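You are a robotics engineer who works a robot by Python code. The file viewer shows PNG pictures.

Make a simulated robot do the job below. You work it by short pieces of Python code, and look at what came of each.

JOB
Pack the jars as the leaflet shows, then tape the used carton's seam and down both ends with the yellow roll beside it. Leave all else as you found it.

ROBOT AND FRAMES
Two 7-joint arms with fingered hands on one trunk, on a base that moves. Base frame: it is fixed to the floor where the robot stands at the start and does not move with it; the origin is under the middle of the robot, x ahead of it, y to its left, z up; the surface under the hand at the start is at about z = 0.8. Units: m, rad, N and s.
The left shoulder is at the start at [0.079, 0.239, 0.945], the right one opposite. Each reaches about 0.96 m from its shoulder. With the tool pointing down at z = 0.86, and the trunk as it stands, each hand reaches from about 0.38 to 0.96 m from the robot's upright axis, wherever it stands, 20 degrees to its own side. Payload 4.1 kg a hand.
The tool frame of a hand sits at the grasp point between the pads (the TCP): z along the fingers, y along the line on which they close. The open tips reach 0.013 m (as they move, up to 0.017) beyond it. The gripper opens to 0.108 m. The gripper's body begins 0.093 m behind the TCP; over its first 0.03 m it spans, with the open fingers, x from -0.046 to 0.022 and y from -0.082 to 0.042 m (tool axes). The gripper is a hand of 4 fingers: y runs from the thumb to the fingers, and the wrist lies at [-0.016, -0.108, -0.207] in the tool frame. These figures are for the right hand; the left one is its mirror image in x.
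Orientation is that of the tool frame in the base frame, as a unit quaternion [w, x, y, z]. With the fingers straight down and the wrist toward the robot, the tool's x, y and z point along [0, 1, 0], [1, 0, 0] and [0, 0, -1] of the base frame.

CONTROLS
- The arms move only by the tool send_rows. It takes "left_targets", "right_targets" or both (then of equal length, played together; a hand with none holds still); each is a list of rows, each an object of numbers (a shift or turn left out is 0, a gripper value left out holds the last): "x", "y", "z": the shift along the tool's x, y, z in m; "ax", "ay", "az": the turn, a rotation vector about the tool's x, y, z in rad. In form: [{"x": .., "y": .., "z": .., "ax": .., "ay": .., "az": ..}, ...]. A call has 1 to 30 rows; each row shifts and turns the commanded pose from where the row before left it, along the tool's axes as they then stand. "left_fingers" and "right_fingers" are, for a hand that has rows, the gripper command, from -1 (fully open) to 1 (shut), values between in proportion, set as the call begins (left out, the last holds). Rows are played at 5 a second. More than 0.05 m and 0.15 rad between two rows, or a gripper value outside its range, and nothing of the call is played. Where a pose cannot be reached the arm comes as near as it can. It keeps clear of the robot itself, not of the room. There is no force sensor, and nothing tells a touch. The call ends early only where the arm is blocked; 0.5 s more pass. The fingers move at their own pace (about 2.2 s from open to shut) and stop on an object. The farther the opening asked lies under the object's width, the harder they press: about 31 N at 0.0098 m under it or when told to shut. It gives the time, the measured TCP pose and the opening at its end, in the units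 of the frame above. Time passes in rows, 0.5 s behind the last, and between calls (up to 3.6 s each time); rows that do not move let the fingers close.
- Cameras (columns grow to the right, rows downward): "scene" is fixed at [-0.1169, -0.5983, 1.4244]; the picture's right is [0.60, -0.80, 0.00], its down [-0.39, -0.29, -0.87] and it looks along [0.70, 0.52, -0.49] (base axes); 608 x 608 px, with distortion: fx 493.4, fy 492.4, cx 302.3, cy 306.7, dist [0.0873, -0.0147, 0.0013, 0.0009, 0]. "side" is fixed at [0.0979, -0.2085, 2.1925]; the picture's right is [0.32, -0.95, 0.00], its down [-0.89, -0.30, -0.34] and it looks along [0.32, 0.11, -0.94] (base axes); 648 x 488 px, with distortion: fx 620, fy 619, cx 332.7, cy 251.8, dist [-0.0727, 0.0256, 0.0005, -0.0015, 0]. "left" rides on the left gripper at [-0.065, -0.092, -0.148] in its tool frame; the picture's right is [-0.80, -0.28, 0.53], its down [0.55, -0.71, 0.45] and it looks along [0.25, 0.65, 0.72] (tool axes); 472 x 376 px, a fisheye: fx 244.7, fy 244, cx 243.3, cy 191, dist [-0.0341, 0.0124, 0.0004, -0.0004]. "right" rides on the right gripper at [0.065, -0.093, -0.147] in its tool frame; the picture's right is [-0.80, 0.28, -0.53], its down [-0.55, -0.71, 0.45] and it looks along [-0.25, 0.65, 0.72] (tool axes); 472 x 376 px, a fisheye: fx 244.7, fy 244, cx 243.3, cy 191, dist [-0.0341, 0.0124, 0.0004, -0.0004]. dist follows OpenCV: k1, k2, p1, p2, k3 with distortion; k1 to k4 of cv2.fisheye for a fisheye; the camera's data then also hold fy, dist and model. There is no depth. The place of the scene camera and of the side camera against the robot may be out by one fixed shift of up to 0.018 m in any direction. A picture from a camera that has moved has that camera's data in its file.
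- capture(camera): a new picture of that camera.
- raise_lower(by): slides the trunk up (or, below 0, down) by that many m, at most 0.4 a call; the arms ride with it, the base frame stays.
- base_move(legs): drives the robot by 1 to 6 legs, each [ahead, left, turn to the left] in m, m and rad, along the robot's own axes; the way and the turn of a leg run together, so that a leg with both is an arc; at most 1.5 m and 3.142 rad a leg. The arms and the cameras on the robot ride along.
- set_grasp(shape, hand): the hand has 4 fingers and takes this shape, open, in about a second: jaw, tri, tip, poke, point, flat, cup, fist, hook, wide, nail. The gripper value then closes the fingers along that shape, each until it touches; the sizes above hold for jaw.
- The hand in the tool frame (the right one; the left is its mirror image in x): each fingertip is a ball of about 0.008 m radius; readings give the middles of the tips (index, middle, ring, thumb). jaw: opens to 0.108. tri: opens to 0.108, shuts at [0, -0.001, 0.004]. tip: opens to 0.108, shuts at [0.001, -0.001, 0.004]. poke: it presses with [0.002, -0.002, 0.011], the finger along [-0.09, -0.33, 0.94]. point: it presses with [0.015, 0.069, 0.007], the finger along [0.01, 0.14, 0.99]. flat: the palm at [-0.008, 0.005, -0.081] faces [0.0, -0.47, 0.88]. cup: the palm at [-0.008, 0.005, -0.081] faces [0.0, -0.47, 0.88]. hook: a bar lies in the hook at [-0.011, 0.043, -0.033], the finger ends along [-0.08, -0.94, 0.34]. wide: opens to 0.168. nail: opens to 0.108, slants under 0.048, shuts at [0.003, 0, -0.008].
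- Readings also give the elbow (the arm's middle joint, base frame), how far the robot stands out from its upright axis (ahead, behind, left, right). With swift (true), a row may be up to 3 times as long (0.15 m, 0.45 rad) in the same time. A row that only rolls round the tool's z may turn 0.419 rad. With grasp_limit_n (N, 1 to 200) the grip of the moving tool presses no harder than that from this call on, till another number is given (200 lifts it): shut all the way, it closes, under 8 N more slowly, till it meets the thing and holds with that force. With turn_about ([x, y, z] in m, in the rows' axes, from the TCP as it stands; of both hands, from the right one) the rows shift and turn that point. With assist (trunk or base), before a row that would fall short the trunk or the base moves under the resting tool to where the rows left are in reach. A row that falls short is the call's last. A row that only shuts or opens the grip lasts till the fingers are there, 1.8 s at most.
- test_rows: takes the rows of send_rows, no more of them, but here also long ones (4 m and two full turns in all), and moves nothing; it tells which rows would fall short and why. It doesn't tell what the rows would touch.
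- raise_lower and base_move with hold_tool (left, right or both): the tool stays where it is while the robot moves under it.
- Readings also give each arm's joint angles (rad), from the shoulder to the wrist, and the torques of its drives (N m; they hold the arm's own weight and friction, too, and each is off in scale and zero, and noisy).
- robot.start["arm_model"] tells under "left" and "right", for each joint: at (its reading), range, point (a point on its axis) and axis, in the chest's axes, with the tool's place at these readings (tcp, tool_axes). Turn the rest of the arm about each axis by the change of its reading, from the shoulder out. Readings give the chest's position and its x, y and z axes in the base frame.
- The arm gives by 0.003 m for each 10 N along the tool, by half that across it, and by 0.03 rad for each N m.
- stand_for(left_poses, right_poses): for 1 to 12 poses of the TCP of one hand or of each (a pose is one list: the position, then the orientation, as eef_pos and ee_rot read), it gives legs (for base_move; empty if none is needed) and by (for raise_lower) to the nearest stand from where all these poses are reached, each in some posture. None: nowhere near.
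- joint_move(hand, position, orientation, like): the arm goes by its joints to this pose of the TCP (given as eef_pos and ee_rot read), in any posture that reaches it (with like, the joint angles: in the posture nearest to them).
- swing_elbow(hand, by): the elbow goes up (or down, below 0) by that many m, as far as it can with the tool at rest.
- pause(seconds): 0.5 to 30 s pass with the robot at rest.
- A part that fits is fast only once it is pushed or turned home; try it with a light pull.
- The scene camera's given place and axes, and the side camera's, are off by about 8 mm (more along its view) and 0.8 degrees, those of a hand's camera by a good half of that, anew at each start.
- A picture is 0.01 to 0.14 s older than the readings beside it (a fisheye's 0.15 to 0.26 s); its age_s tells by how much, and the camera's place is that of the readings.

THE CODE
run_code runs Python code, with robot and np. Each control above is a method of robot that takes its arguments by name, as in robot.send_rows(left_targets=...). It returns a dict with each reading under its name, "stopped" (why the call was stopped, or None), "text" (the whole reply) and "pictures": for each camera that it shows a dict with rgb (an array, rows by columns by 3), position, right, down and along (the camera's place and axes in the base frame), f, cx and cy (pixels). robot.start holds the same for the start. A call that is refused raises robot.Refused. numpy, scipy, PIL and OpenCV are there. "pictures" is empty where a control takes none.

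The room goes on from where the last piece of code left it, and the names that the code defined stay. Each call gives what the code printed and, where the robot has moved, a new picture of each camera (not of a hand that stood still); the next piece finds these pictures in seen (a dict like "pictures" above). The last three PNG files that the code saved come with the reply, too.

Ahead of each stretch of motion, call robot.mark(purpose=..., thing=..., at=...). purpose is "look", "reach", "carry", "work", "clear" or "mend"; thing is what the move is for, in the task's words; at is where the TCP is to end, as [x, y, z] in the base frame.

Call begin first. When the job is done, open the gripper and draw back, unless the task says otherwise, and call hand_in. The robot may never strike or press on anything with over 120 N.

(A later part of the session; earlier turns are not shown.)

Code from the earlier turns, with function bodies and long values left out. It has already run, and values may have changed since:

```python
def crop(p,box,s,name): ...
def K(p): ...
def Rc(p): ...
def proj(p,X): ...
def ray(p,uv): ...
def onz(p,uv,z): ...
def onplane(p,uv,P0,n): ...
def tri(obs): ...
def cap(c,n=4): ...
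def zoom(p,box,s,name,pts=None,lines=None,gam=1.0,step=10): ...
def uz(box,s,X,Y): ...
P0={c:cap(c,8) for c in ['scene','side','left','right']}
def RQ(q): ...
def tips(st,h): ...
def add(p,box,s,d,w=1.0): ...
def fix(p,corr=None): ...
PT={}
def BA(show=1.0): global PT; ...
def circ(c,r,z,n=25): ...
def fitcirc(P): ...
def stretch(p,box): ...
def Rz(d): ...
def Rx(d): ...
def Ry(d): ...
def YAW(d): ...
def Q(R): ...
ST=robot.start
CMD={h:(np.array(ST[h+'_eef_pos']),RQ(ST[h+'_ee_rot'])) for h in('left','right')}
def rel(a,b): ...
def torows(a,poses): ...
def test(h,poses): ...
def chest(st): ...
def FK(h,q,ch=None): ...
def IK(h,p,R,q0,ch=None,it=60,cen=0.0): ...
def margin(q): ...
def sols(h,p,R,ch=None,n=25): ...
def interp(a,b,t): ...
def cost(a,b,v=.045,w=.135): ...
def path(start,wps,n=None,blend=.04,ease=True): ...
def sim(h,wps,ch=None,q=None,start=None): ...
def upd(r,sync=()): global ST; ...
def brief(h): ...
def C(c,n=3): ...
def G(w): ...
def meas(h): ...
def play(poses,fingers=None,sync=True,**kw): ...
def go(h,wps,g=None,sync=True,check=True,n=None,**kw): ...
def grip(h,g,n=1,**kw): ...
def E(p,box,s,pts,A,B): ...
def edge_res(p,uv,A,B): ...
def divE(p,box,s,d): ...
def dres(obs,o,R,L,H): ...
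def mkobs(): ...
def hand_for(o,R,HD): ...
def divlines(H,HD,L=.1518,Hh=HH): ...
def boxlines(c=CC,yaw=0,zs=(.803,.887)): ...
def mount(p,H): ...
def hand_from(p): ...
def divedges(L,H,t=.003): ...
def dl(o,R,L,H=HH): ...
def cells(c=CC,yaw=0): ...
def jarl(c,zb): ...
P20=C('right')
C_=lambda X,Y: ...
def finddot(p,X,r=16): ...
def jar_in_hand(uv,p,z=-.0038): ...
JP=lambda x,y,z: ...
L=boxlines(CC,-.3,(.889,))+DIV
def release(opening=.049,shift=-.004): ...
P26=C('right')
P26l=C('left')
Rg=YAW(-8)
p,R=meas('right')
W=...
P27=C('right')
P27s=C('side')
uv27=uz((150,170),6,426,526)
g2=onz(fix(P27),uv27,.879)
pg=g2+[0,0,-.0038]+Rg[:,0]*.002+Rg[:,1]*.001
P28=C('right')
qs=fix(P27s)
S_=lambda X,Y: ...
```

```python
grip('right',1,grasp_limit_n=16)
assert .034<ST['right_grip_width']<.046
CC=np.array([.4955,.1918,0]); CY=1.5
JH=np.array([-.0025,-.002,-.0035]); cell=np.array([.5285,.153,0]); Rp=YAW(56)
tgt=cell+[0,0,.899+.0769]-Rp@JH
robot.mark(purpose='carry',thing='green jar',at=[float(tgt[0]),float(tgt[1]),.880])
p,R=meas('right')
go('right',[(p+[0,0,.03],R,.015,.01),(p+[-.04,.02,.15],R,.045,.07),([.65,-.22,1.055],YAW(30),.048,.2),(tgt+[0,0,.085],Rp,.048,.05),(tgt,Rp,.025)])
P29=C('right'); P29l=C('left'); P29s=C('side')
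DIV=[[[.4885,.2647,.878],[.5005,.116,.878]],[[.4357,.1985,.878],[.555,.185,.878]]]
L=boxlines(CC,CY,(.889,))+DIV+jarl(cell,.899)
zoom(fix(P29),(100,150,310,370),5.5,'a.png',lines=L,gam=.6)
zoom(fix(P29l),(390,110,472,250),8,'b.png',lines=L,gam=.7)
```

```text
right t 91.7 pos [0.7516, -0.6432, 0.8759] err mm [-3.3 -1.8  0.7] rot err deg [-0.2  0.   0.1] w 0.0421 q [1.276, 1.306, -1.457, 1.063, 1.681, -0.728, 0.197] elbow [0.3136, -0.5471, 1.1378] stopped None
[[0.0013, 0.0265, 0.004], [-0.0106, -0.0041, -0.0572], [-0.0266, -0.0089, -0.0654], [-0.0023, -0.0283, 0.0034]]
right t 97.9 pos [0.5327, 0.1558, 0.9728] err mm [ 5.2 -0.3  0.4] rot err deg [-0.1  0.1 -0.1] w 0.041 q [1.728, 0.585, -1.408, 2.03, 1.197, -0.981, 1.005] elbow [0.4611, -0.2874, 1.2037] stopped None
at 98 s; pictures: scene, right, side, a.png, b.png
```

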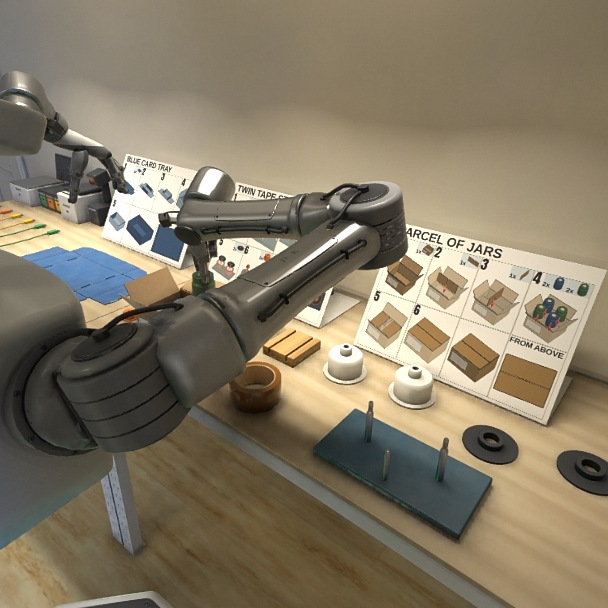

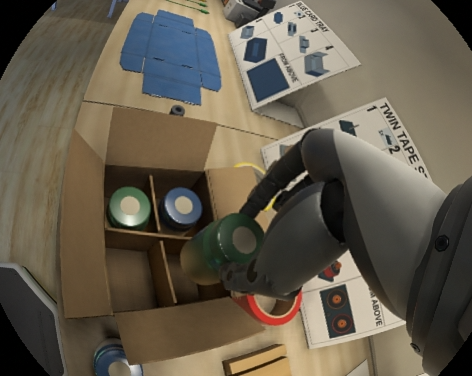

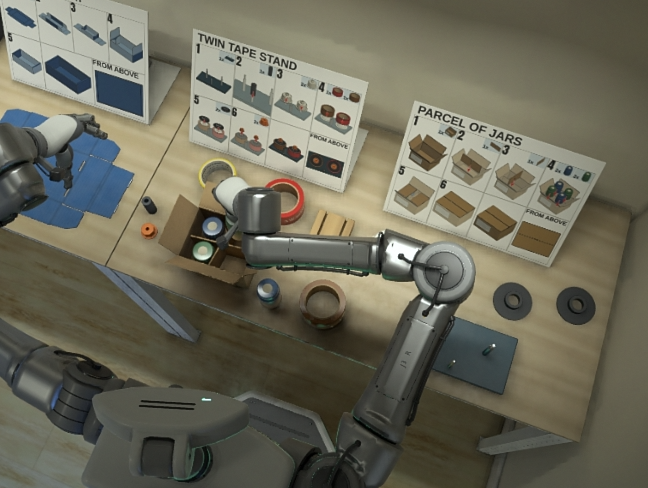

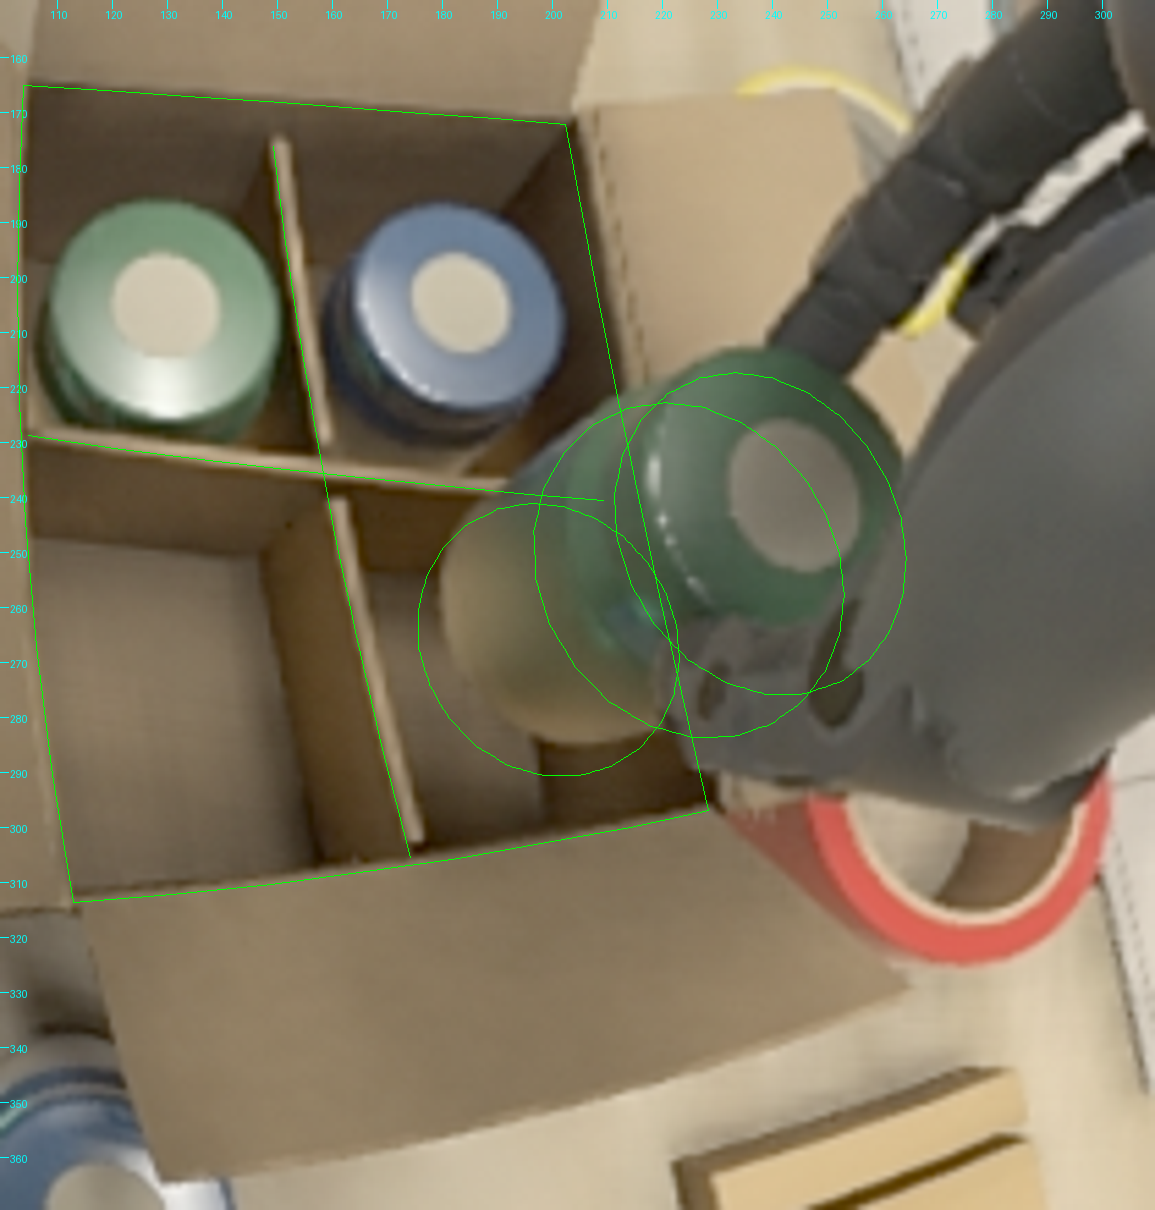

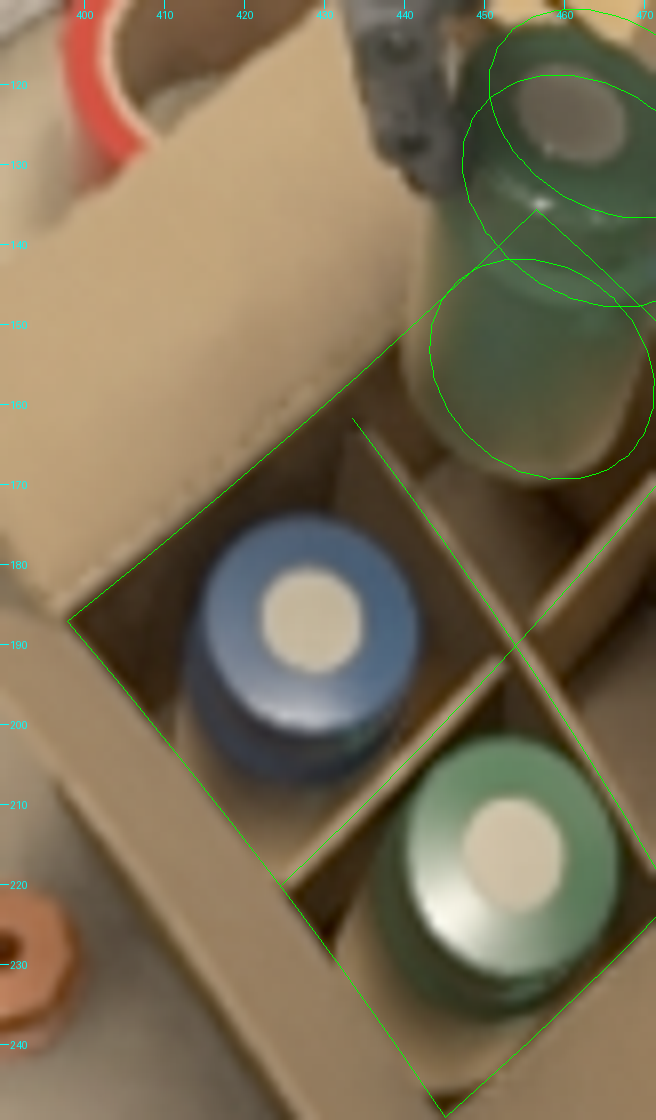

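```python
Xj,e=tri([(fix(P29),uz((100,150),5.5,795,495)),(fix(P29l),uz((390,110),8,572,118))]); print(Xj,e)
p,R=CMD['right']; off=p-Xj; m0=meas('right')[0]
go('right',[(JP(.5287,.1525,.969),R,.005,.001),(JP(.5287,.1525,.961),R,.005)],sync=False)
now=Xj+meas('right')[0]-m0; print('jar by readings',now)
if abs(now[0]-.5287)>.0015: off=off+[(.5287-now[0])*.7,0,0]
go('right',[(JP(.5287,.1525,.955),R,.006,.001),(JP(.5285,.1525,.900),R,.012,.003),(JP(.5282,.156,.889),R,.005,.002),(JP(.5282,.156,.8845),R,.004)],sync=False)
P30=C('right'); P30l=C('left'); print(ST['right_joint torques'],ST['right_fingertips'])
L=boxlines(CC,CY,(.889,))+cells(CC,CY)[1:]
zoom(fix(P30),(100,100,340,350),5,'a.png',lines=L,gam=.6)
zoom(fix(P30l),(390,110,472,250),8,'b.png',lines=L,gam=.7)
```

```text
[0.5336 0.1582 0.974 ] [array([-1.6,  0. ]), array([-0.4, -0.9])]
right t 99.2 pos [0.527, 0.1502, 0.9592] err mm [ 4.4 -0.1 -0.2] rot err deg [-0.   0.3 -0.1] w 0.041 q [1.705, 0.59, -1.433, 2.058, 1.147, -0.97, 1.037] elbow [0.4659, -0.2922, 1.1944] stopped None
jar by readings [0.5279 0.1526 0.9604]
right t 101.4 pos [0.5264, 0.1524, 0.8836] err mm [ 4.3 -1.4  0.7] rot err deg [-0.2  0.2 -0.1] w 0.0399 q [1.581, 0.532, -1.513, 2.039, 0.955, -0.948, 1.089] elbow [0.4748, -0.285, 1.1368] stopped None
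[19.17, 4.36, 11.97, -0.19, -1.2, 0.7, 0.06] [[-0.0017, 0.0277, 0.0036], [-0.0082, -0.0017, -0.0644], [-0.0273, -0.0049, -0.0699], [-0.0016, -0.027, 0.003]]
at 101 s; pictures: scene, right, side, a.png, b.png
```

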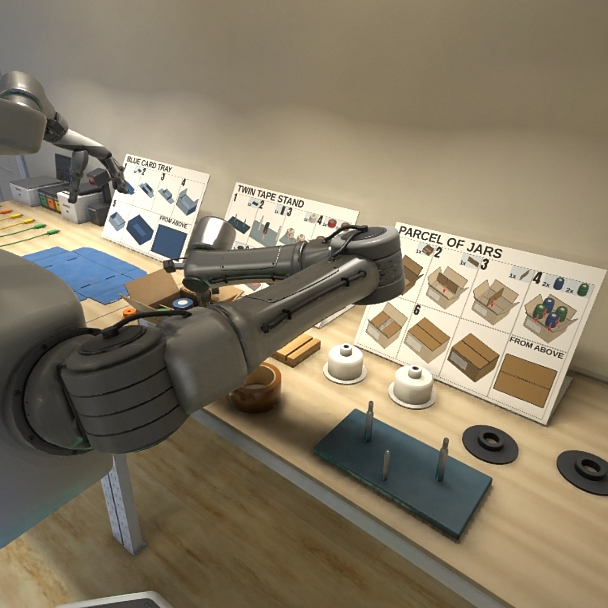

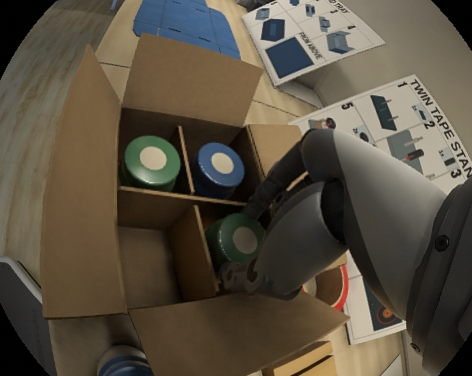

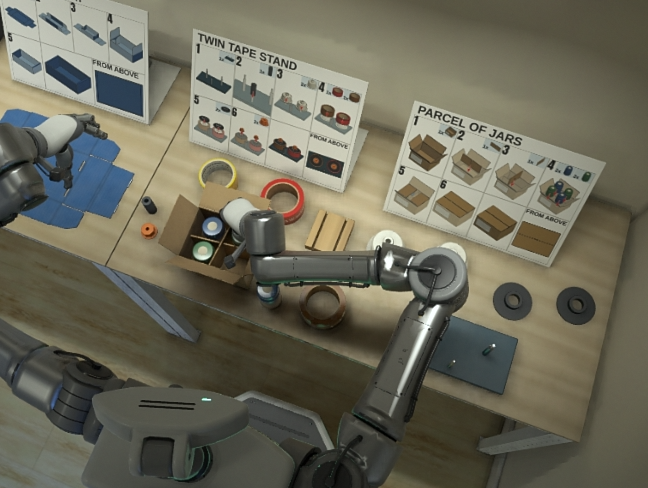

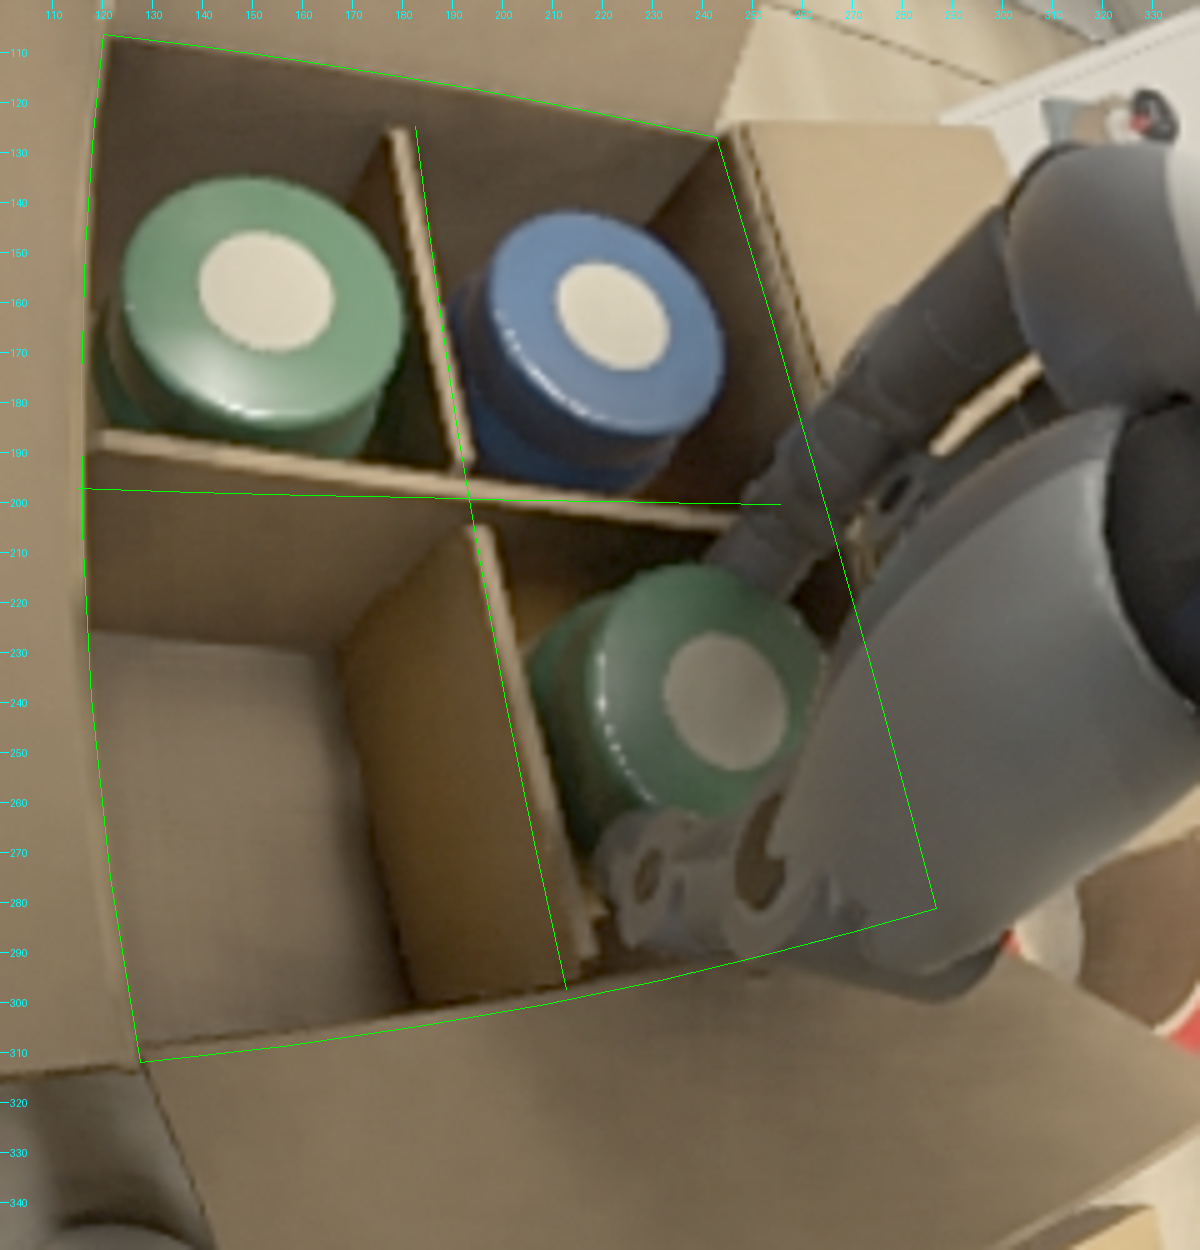

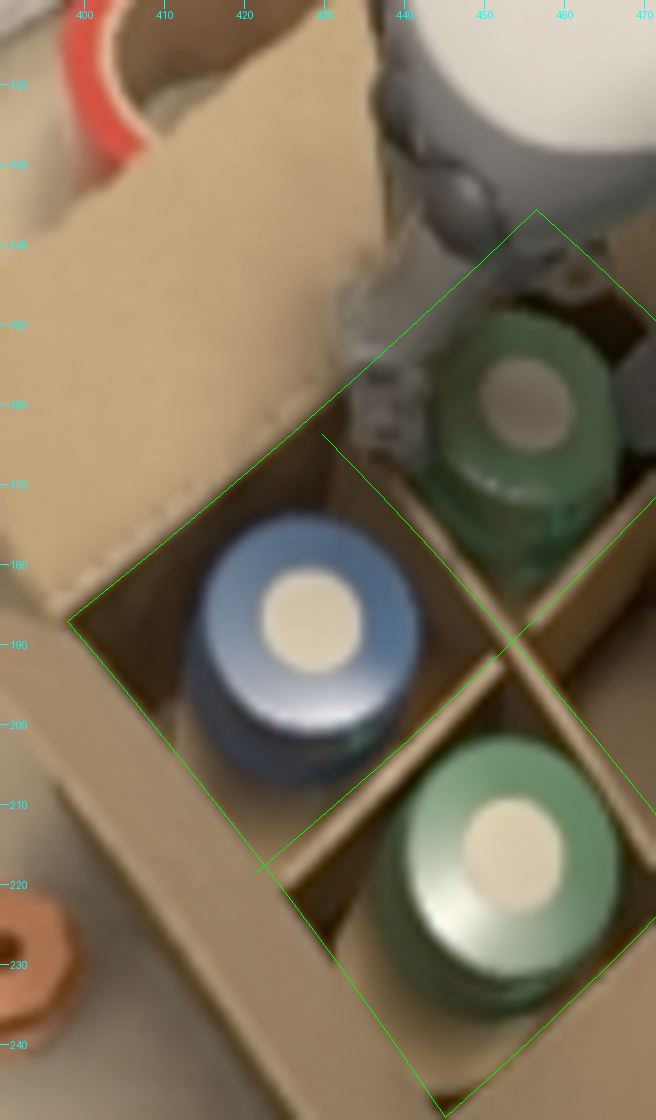

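```python
p,R=CMD['right']
go('right',[(p+[-.0003,.004,-.0005],R,.003,.0005),(p+[-.0003,.004,-.003],R,.003)],sync=False)
robot.mark(purpose='clear',thing='green jar',at=[.527,.157,1.0])
release(.049,0)
P31=C('right'); P31l=C('left')
zoom(fix(P31),(100,100,340,350),5,'a.png',lines=L,gam=.6)
zoom(fix(P31l),(390,110,472,250),8,'b.png',lines=L,gam=.7)
```

```text
right t 102.4 pos [0.5273, 0.1571, 0.8824] err mm [ 5.5 -0.7  2.5] rot err deg [-0.   0.3  0.2] w 0.0399 q [1.58, 0.522, -1.513, 2.03, 0.949, -0.949, 1.091] elbow [0.4726, -0.2809, 1.1367] stopped None
right t 104.1 pos [0.5254, 0.1567, 0.8802] err mm [ 3.6 -1.1  0.3] rot err deg [-0.2  0.3  0. ] w 0.049 q [1.578, 0.522, -1.515, 2.03, 0.948, -0.948, 1.091] elbow [0.4714, -0.2829, 1.1373] stopped None
[[0.0, 0.0322, 0.0044], [-0.0094, -0.0048, -0.0542], [-0.0266, -0.0067, -0.0619], [-0.0031, -0.0337, 0.0037]]
at 104 s; pictures: scene, right, side, a.png, b.png
```

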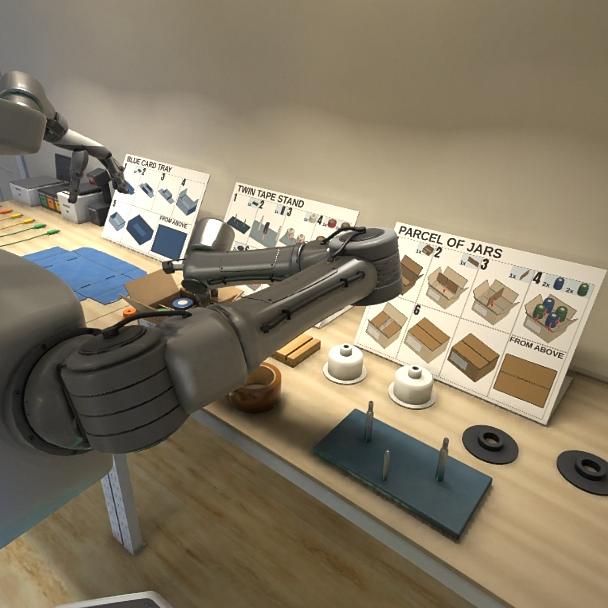

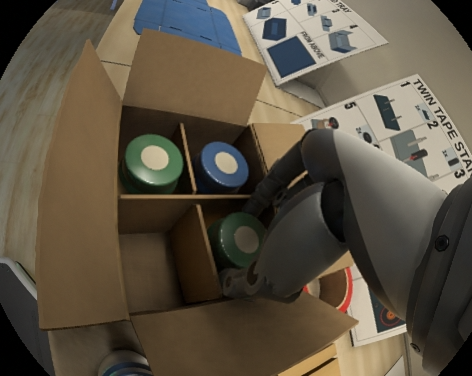

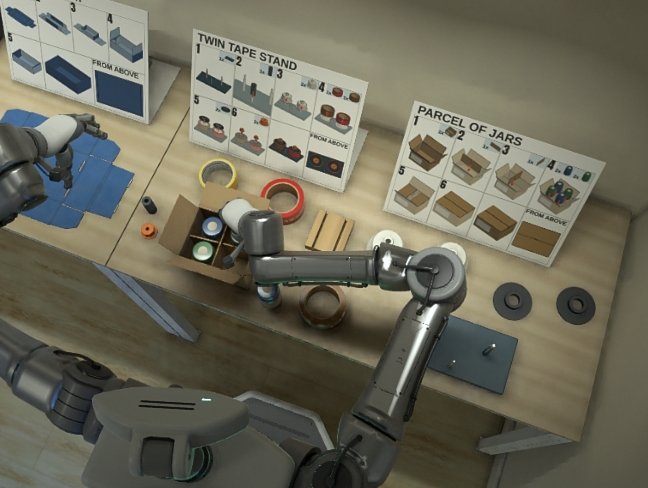

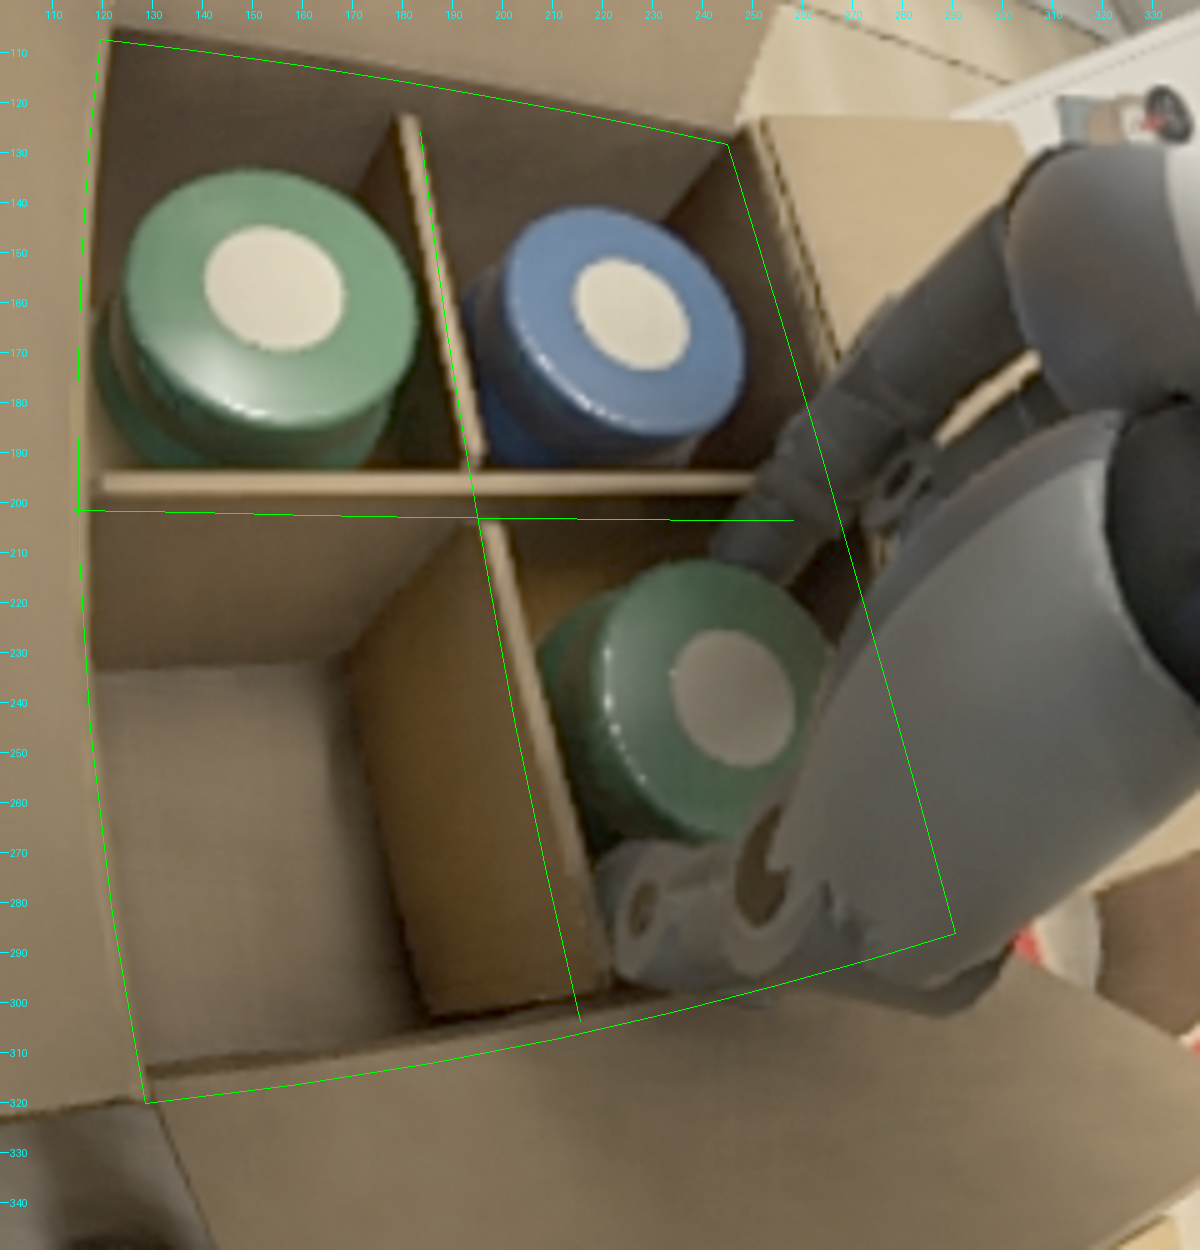

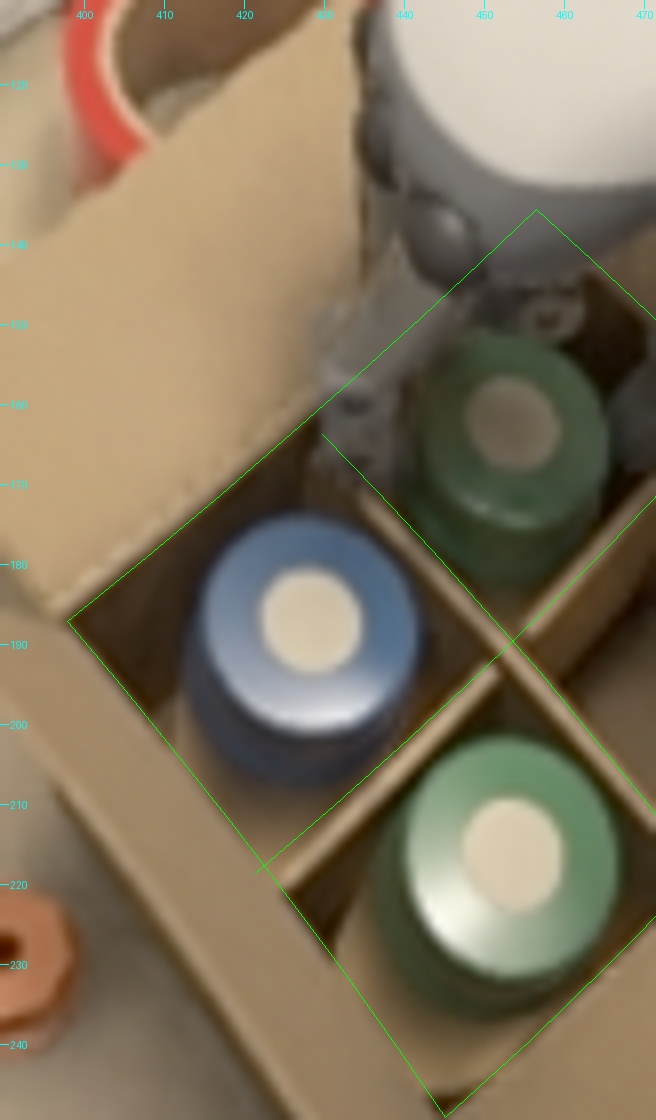

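```python
b1=np.array([.4295,.0547,.877]); Rg=YAW(0)
p,R=meas('right')
W=[(p+[0,0,.025],R,.012,.005),(p+[0,0,.13],R,.045,.05),([b1[0]+.02,b1[1]-.005,1.0],YAW(15),.045,.04),([b1[0],b1[1]-.002,.925],Rg,.03)]
sim('right',[w[:2] for w in W]+[(b1-[0,0,.003],Rg),(b1+[0,-.02,.16],Rg)],q=np.array(ST['right_joint angles']))
print(test('right',[w[:2] for w in W]+[(b1-[0,0,.003],Rg),(b1+[0,-.02,.16],Rg)])['text'])
```

```text
right [0.525 0.157 0.905] [ 1.6   0.53 -1.47  2.03  1.01 -0.97  1.06] margin 0.48 err 0.000 elbow [ 0.47 -0.28  1.15]
right [0.525 0.157 1.01 ] [ 1.72  0.58 -1.29  2.01  1.27 -1.08  0.95] margin 0.48 err 0.000 elbow [ 0.46 -0.28  1.2 ]
right [0.45 0.05 1.  ] [ 1.81  0.71 -1.38  2.47  1.17 -1.52  1.93] margin 0.05 err 0.000 elbow [ 0.44 -0.32  1.25]
right [0.43  0.053 0.925] [ 1.8   0.54 -1.56  2.49  1.09 -1.65  2.35] margin 0.02 err 0.000 elbow [ 0.46 -0.26  1.22]
right [0.43  0.055 0.874] [ 1.71  0.49 -1.66  2.46  0.94 -1.66  2.39] margin 0.04 err 0.000 elbow [ 0.47 -0.25  1.18]
right [0.43  0.035 1.037] [ 2.03  0.73 -1.4   2.48  1.42 -1.56  2.21] margin 0.02 err 0.006 elbow [ 0.41 -0.3   1.32]
every row is in reach
right fingertips at the last pose, as now bent (base frame): [[0.465, 0.036, 1.033], [0.429, 0.027, 1.091], [0.426, 0.009, 1.099], [0.4, 0.033, 1.034]]
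at 104 s; pictures: scene, side
```

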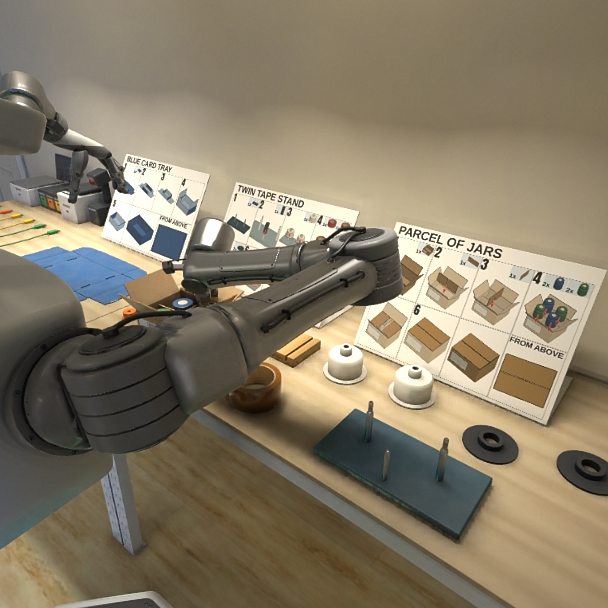

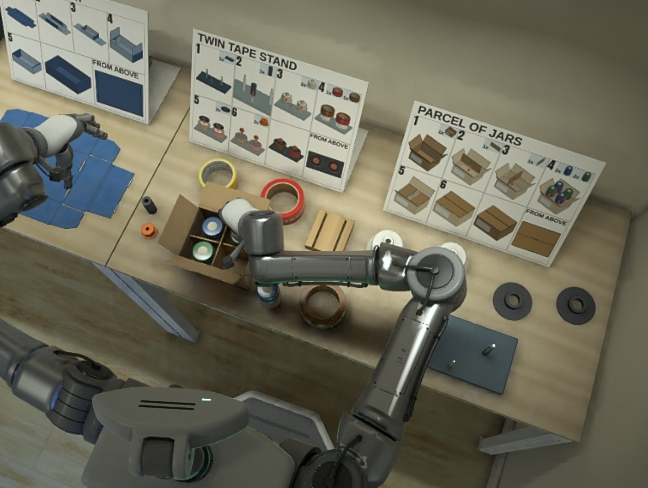

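```python
robot.mark(purpose='reach',thing='blue jar',at=[float(b1[0]),float(b1[1]),.874])
W[-1]=([b1[0],b1[1]-.003,.935],Rg,.03)
go('right',W)
P32=C('right'); P32s=C('side')
zoom(fix(P32),(70,130,310,370),5,'a.png',pts=[b1],lines=[circ(b1,.0232,b1[2])]+L,gam=.7)
```

```text
right t 107.2 pos [0.4293, 0.052, 0.9333] err mm [-0.2  0.3 -1.7] rot err deg [ 0.2 -0.2 -0.1] w 0.0496 q [1.805, 0.559, -1.524, 2.501, 1.114, -1.667, 2.347] elbow [0.4621, -0.2686, 1.2255] stopped None
at 107 s; pictures: scene, right, side, a.png
```

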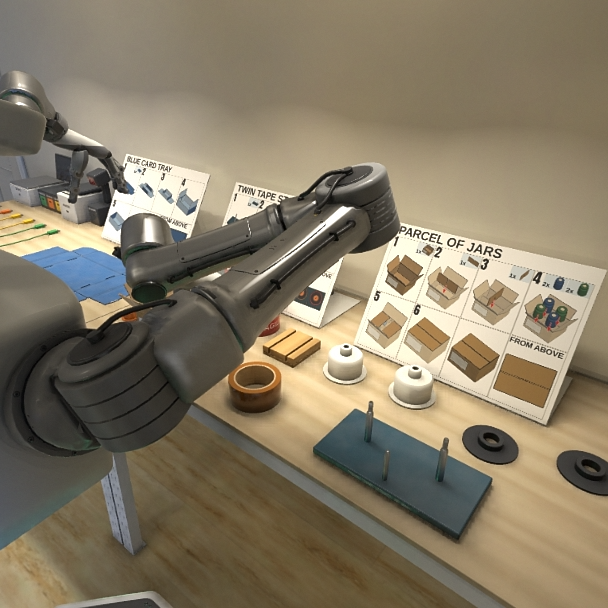

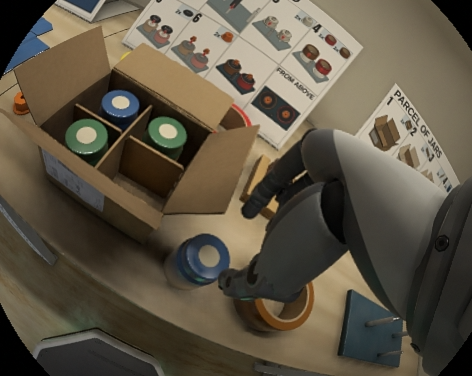

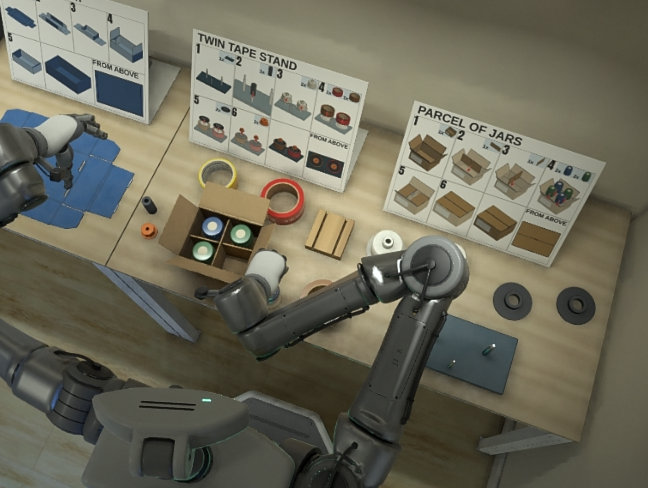

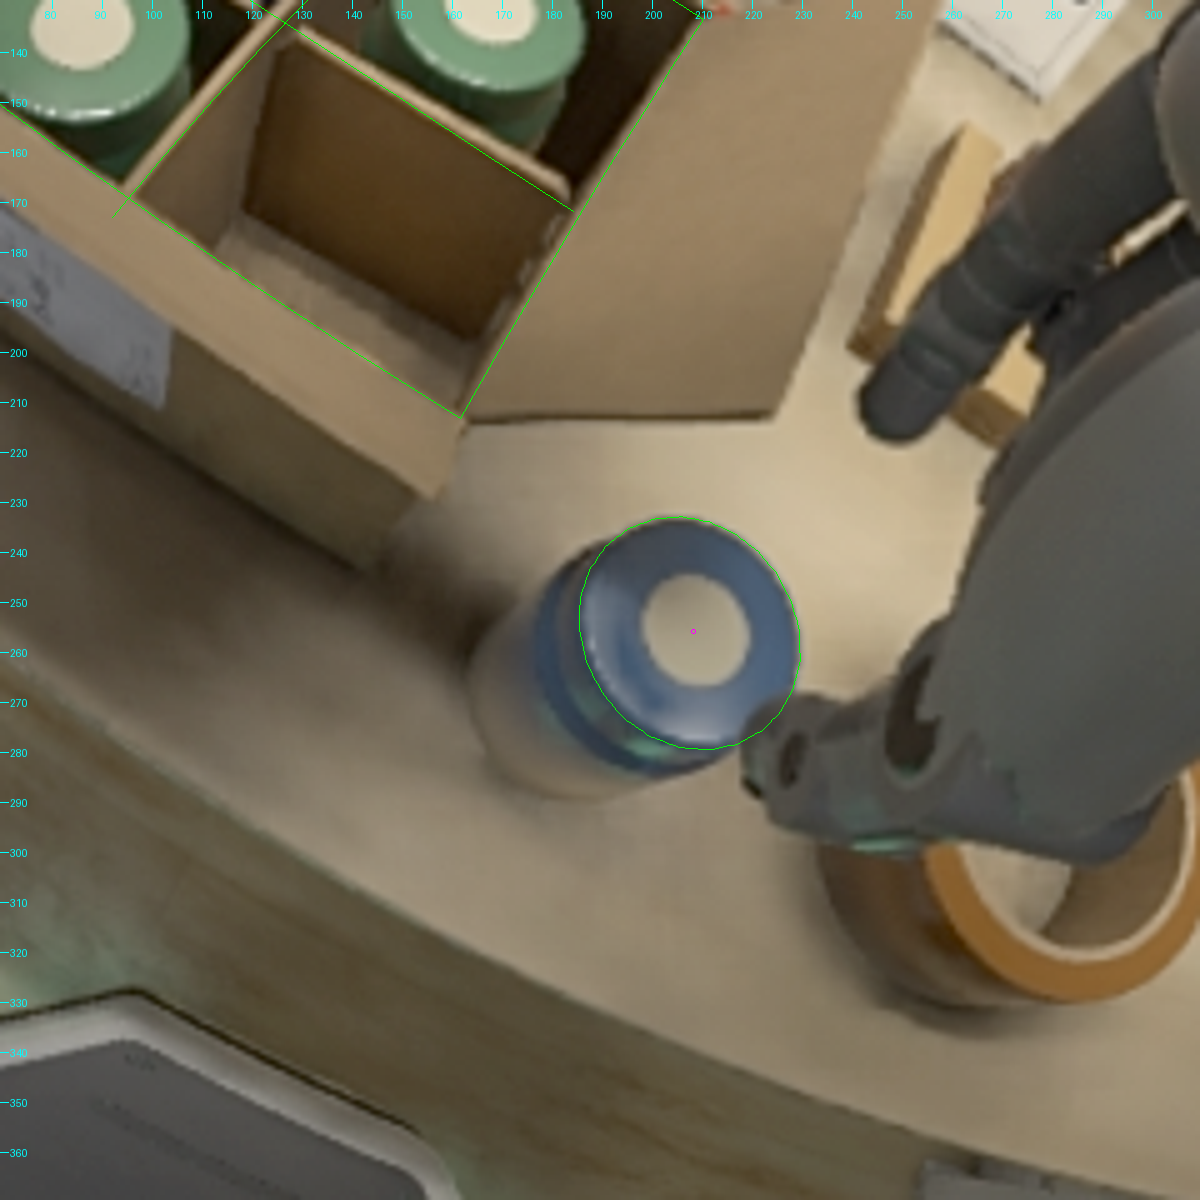

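```python
b1=onz(fix(P32),uz((70,130),5,696,630),.877); print(b1)
pg=b1+[0,0,-.0035]+Rg[:,0]*.0015
go('right',[(pg+[0,-.002,.025],Rg,.012,.01),(pg,Rg,.01)],G(.066))
P33=C('right')
zoom(fix(P33),(170,150,330,330),6,'a.png',gam=.7)
```

```text
[0.43   0.0544 0.877 ]
right t 108.9 pos [0.4301, 0.0556, 0.8745] err mm [ 0.1 -0.3  1. ] rot err deg [-0.2  0.3 -0.2] w 0.0673 q [1.714, 0.482, -1.658, 2.463, 0.953, -1.663, 2.395] elbow [0.471, -0.2534, 1.1799] stopped None
at 109 s; pictures: scene, right, side, a.png
```

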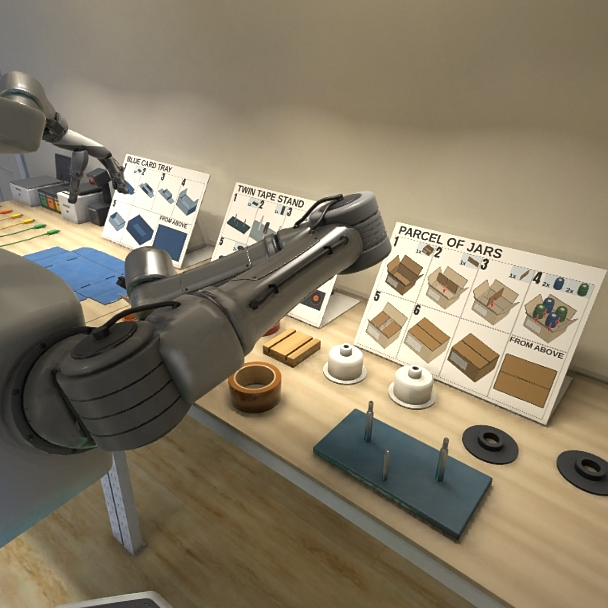

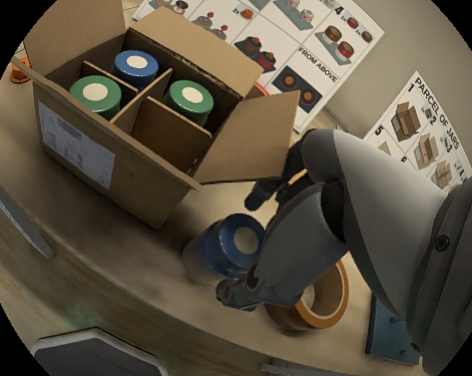

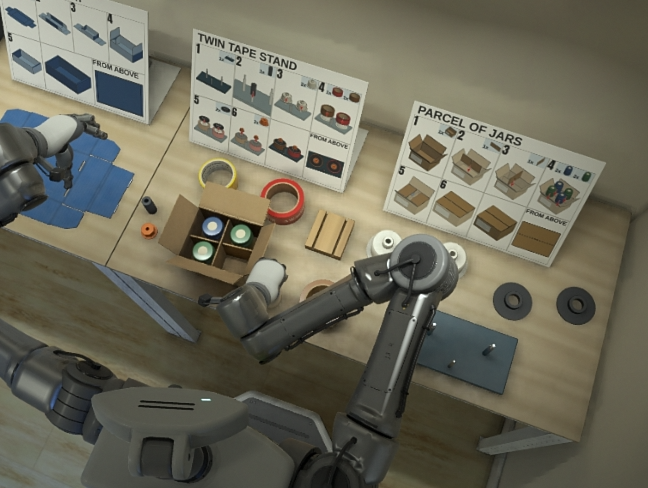

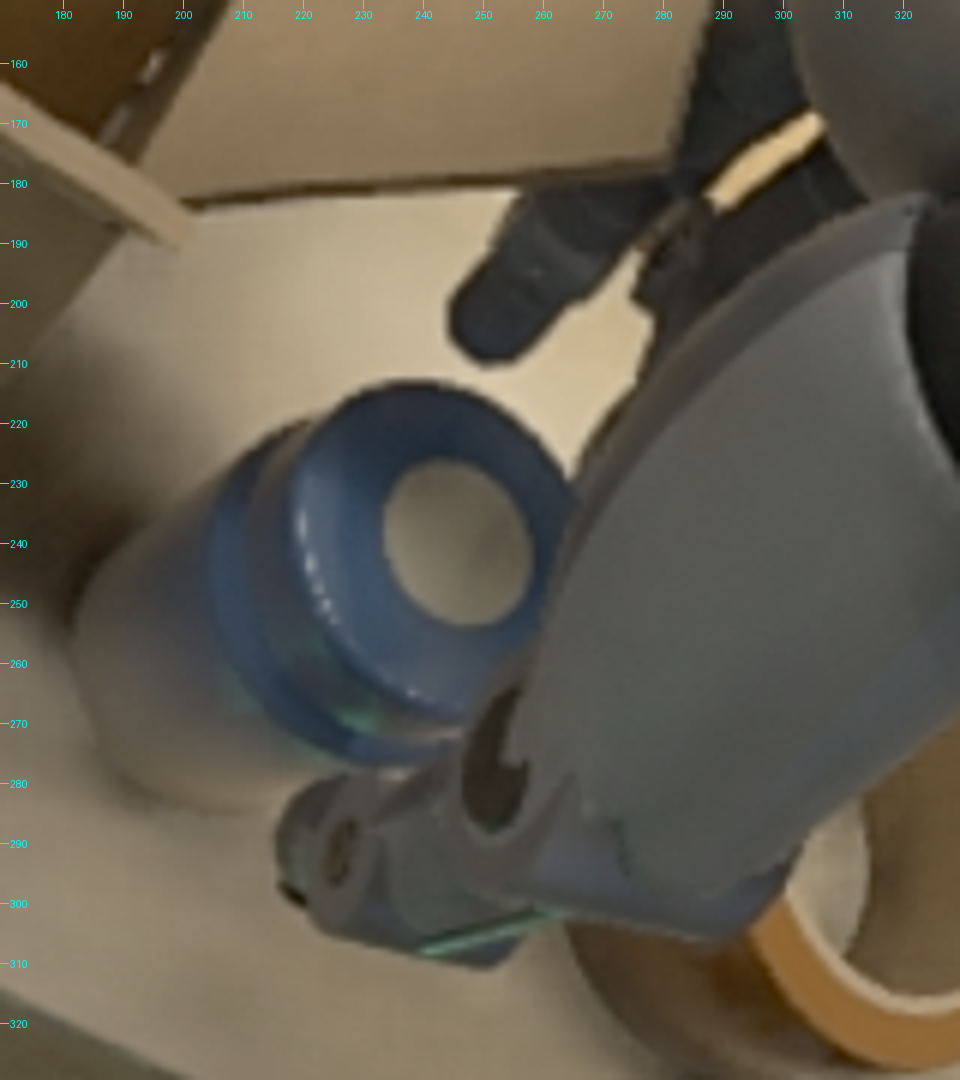

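```python
grip('right',1,grasp_limit_n=16)
assert .034<ST['right_grip_width']<.046
JH=np.array([-.003,-.001,-.0035]); cell=np.array([.4655,.154,0]); Rp=YAW(56)
tgt=cell+[0,0,.899+.0769]-Rp@JH
robot.mark(purpose='carry',thing='blue jar',at=[float(tgt[0]),float(tgt[1]),.880])
p,R=meas('right')
go('right',[(p+[0,0,.015],R,.012,.005),(p+[.012,-.02,.06],R,.025,.02),(p+[.03,-.018,.175],YAW(15),.04,.03),(tgt+[0,0,.08],Rp,.04,.035),(tgt,Rp,.025)])
P34=C('right'); P34l=C('left'); P34s=C('side')
L=cells(CC,CY)+jarl(cell,.899)
zoom(fix(P34),(120,140,330,360),5.5,'a.png',lines=L,gam=.6)
```

```text
right t 110.6 pos [0.4302, 0.0559, 0.8742] err mm [0.2 0.  0.7] rot err deg [-0.2  0.3 -0.2] w 0.0438 q [1.714, 0.48, -1.658, 2.461, 0.953, -1.663, 2.393] elbow [0.471, -0.2534, 1.1799] stopped None
[[-0.0006, 0.0279, 0.0039], [-0.0089, -0.0038, -0.0526], [-0.0275, -0.007, -0.0611], [-0.0026, -0.0303, 0.0032]]
right t 114.1 pos [0.4635, 0.1572, 0.9742] err mm [-0.1  0.7  1.8] rot err deg [-0.3 -0.2  0.3] w 0.0401 q [1.726, 0.567, -1.379, 2.208, 1.105, -1.087, 1.196] elbow [0.4629, -0.2823, 1.2027] stopped None
at 114 s; pictures: scene, right, side, a.png
```

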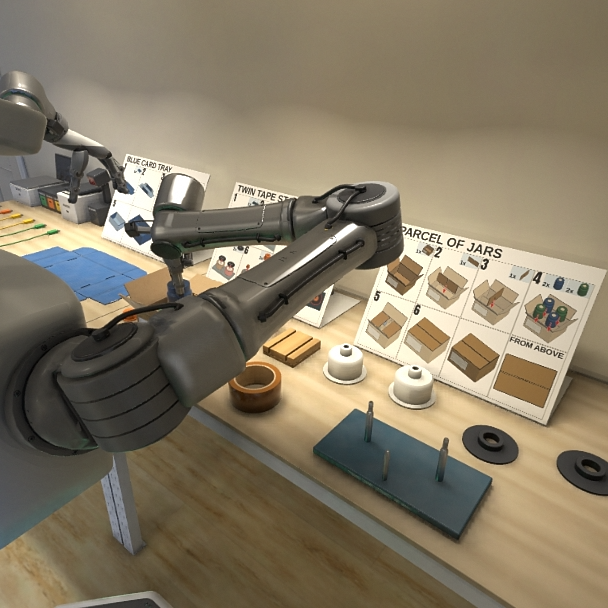

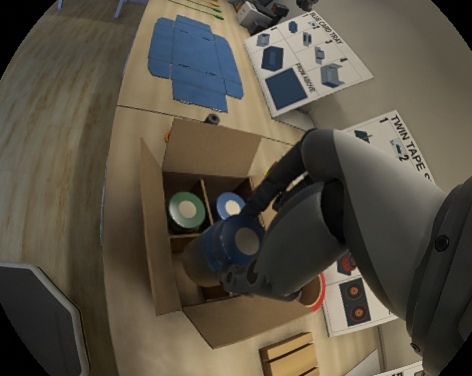

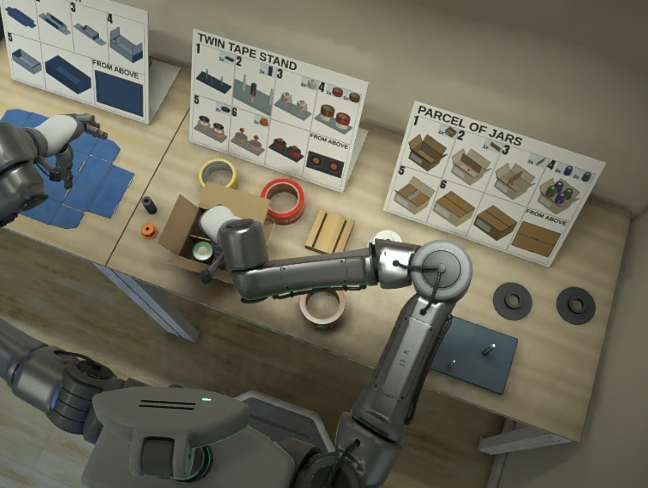

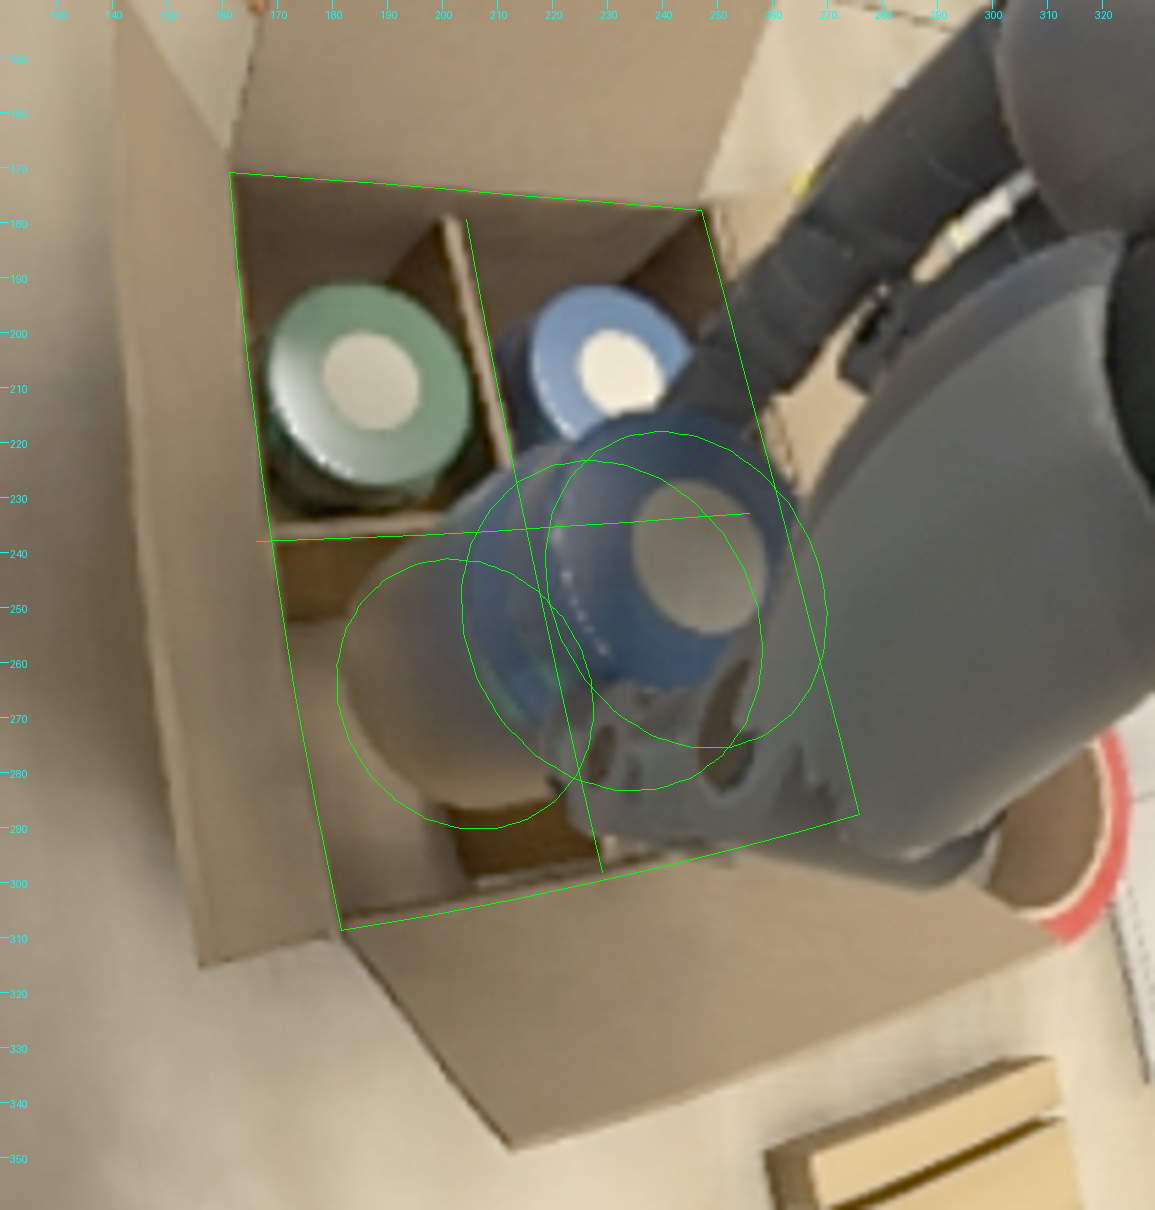

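```python
p,R=CMD['right']; dz=.8802-meas('right')[0][2]
go('right',[(p+[0,-.0025,-.01],R,.008,.002),(p+[0,-.0025,dz+.015],R,.013,.002),(p+[0,-.0025,dz],R,.005)],sync=False)
P35=C('right'); print(ST['right_joint torques'],ST['right_fingertips'])
zoom(fix(P35),(150,100,350,350),5,'a.png',lines=cells(CC,CY)+jarl(cell,.807),gam=.6)
```

```text
right t 116.8 pos [0.4633, 0.1552, 0.8794] err mm [-0.3  1.2  1. ] rot err deg [-0.3 -0.2  0.3] w 0.0401 q [1.562, 0.511, -1.506, 2.199, 0.85, -1.073, 1.244] elbow [0.471, -0.2788, 1.1247] stopped None
[17.78, 4.43, 11.0, 0.26, -1.07, 0.42, 0.02] [[0.0005, 0.0277, 0.0038], [-0.0094, -0.003, -0.0643], [-0.0267, -0.0051, -0.0714], [-0.0022, -0.0287, 0.0035]]
at 117 s; pictures: scene, right, side, a.png
```

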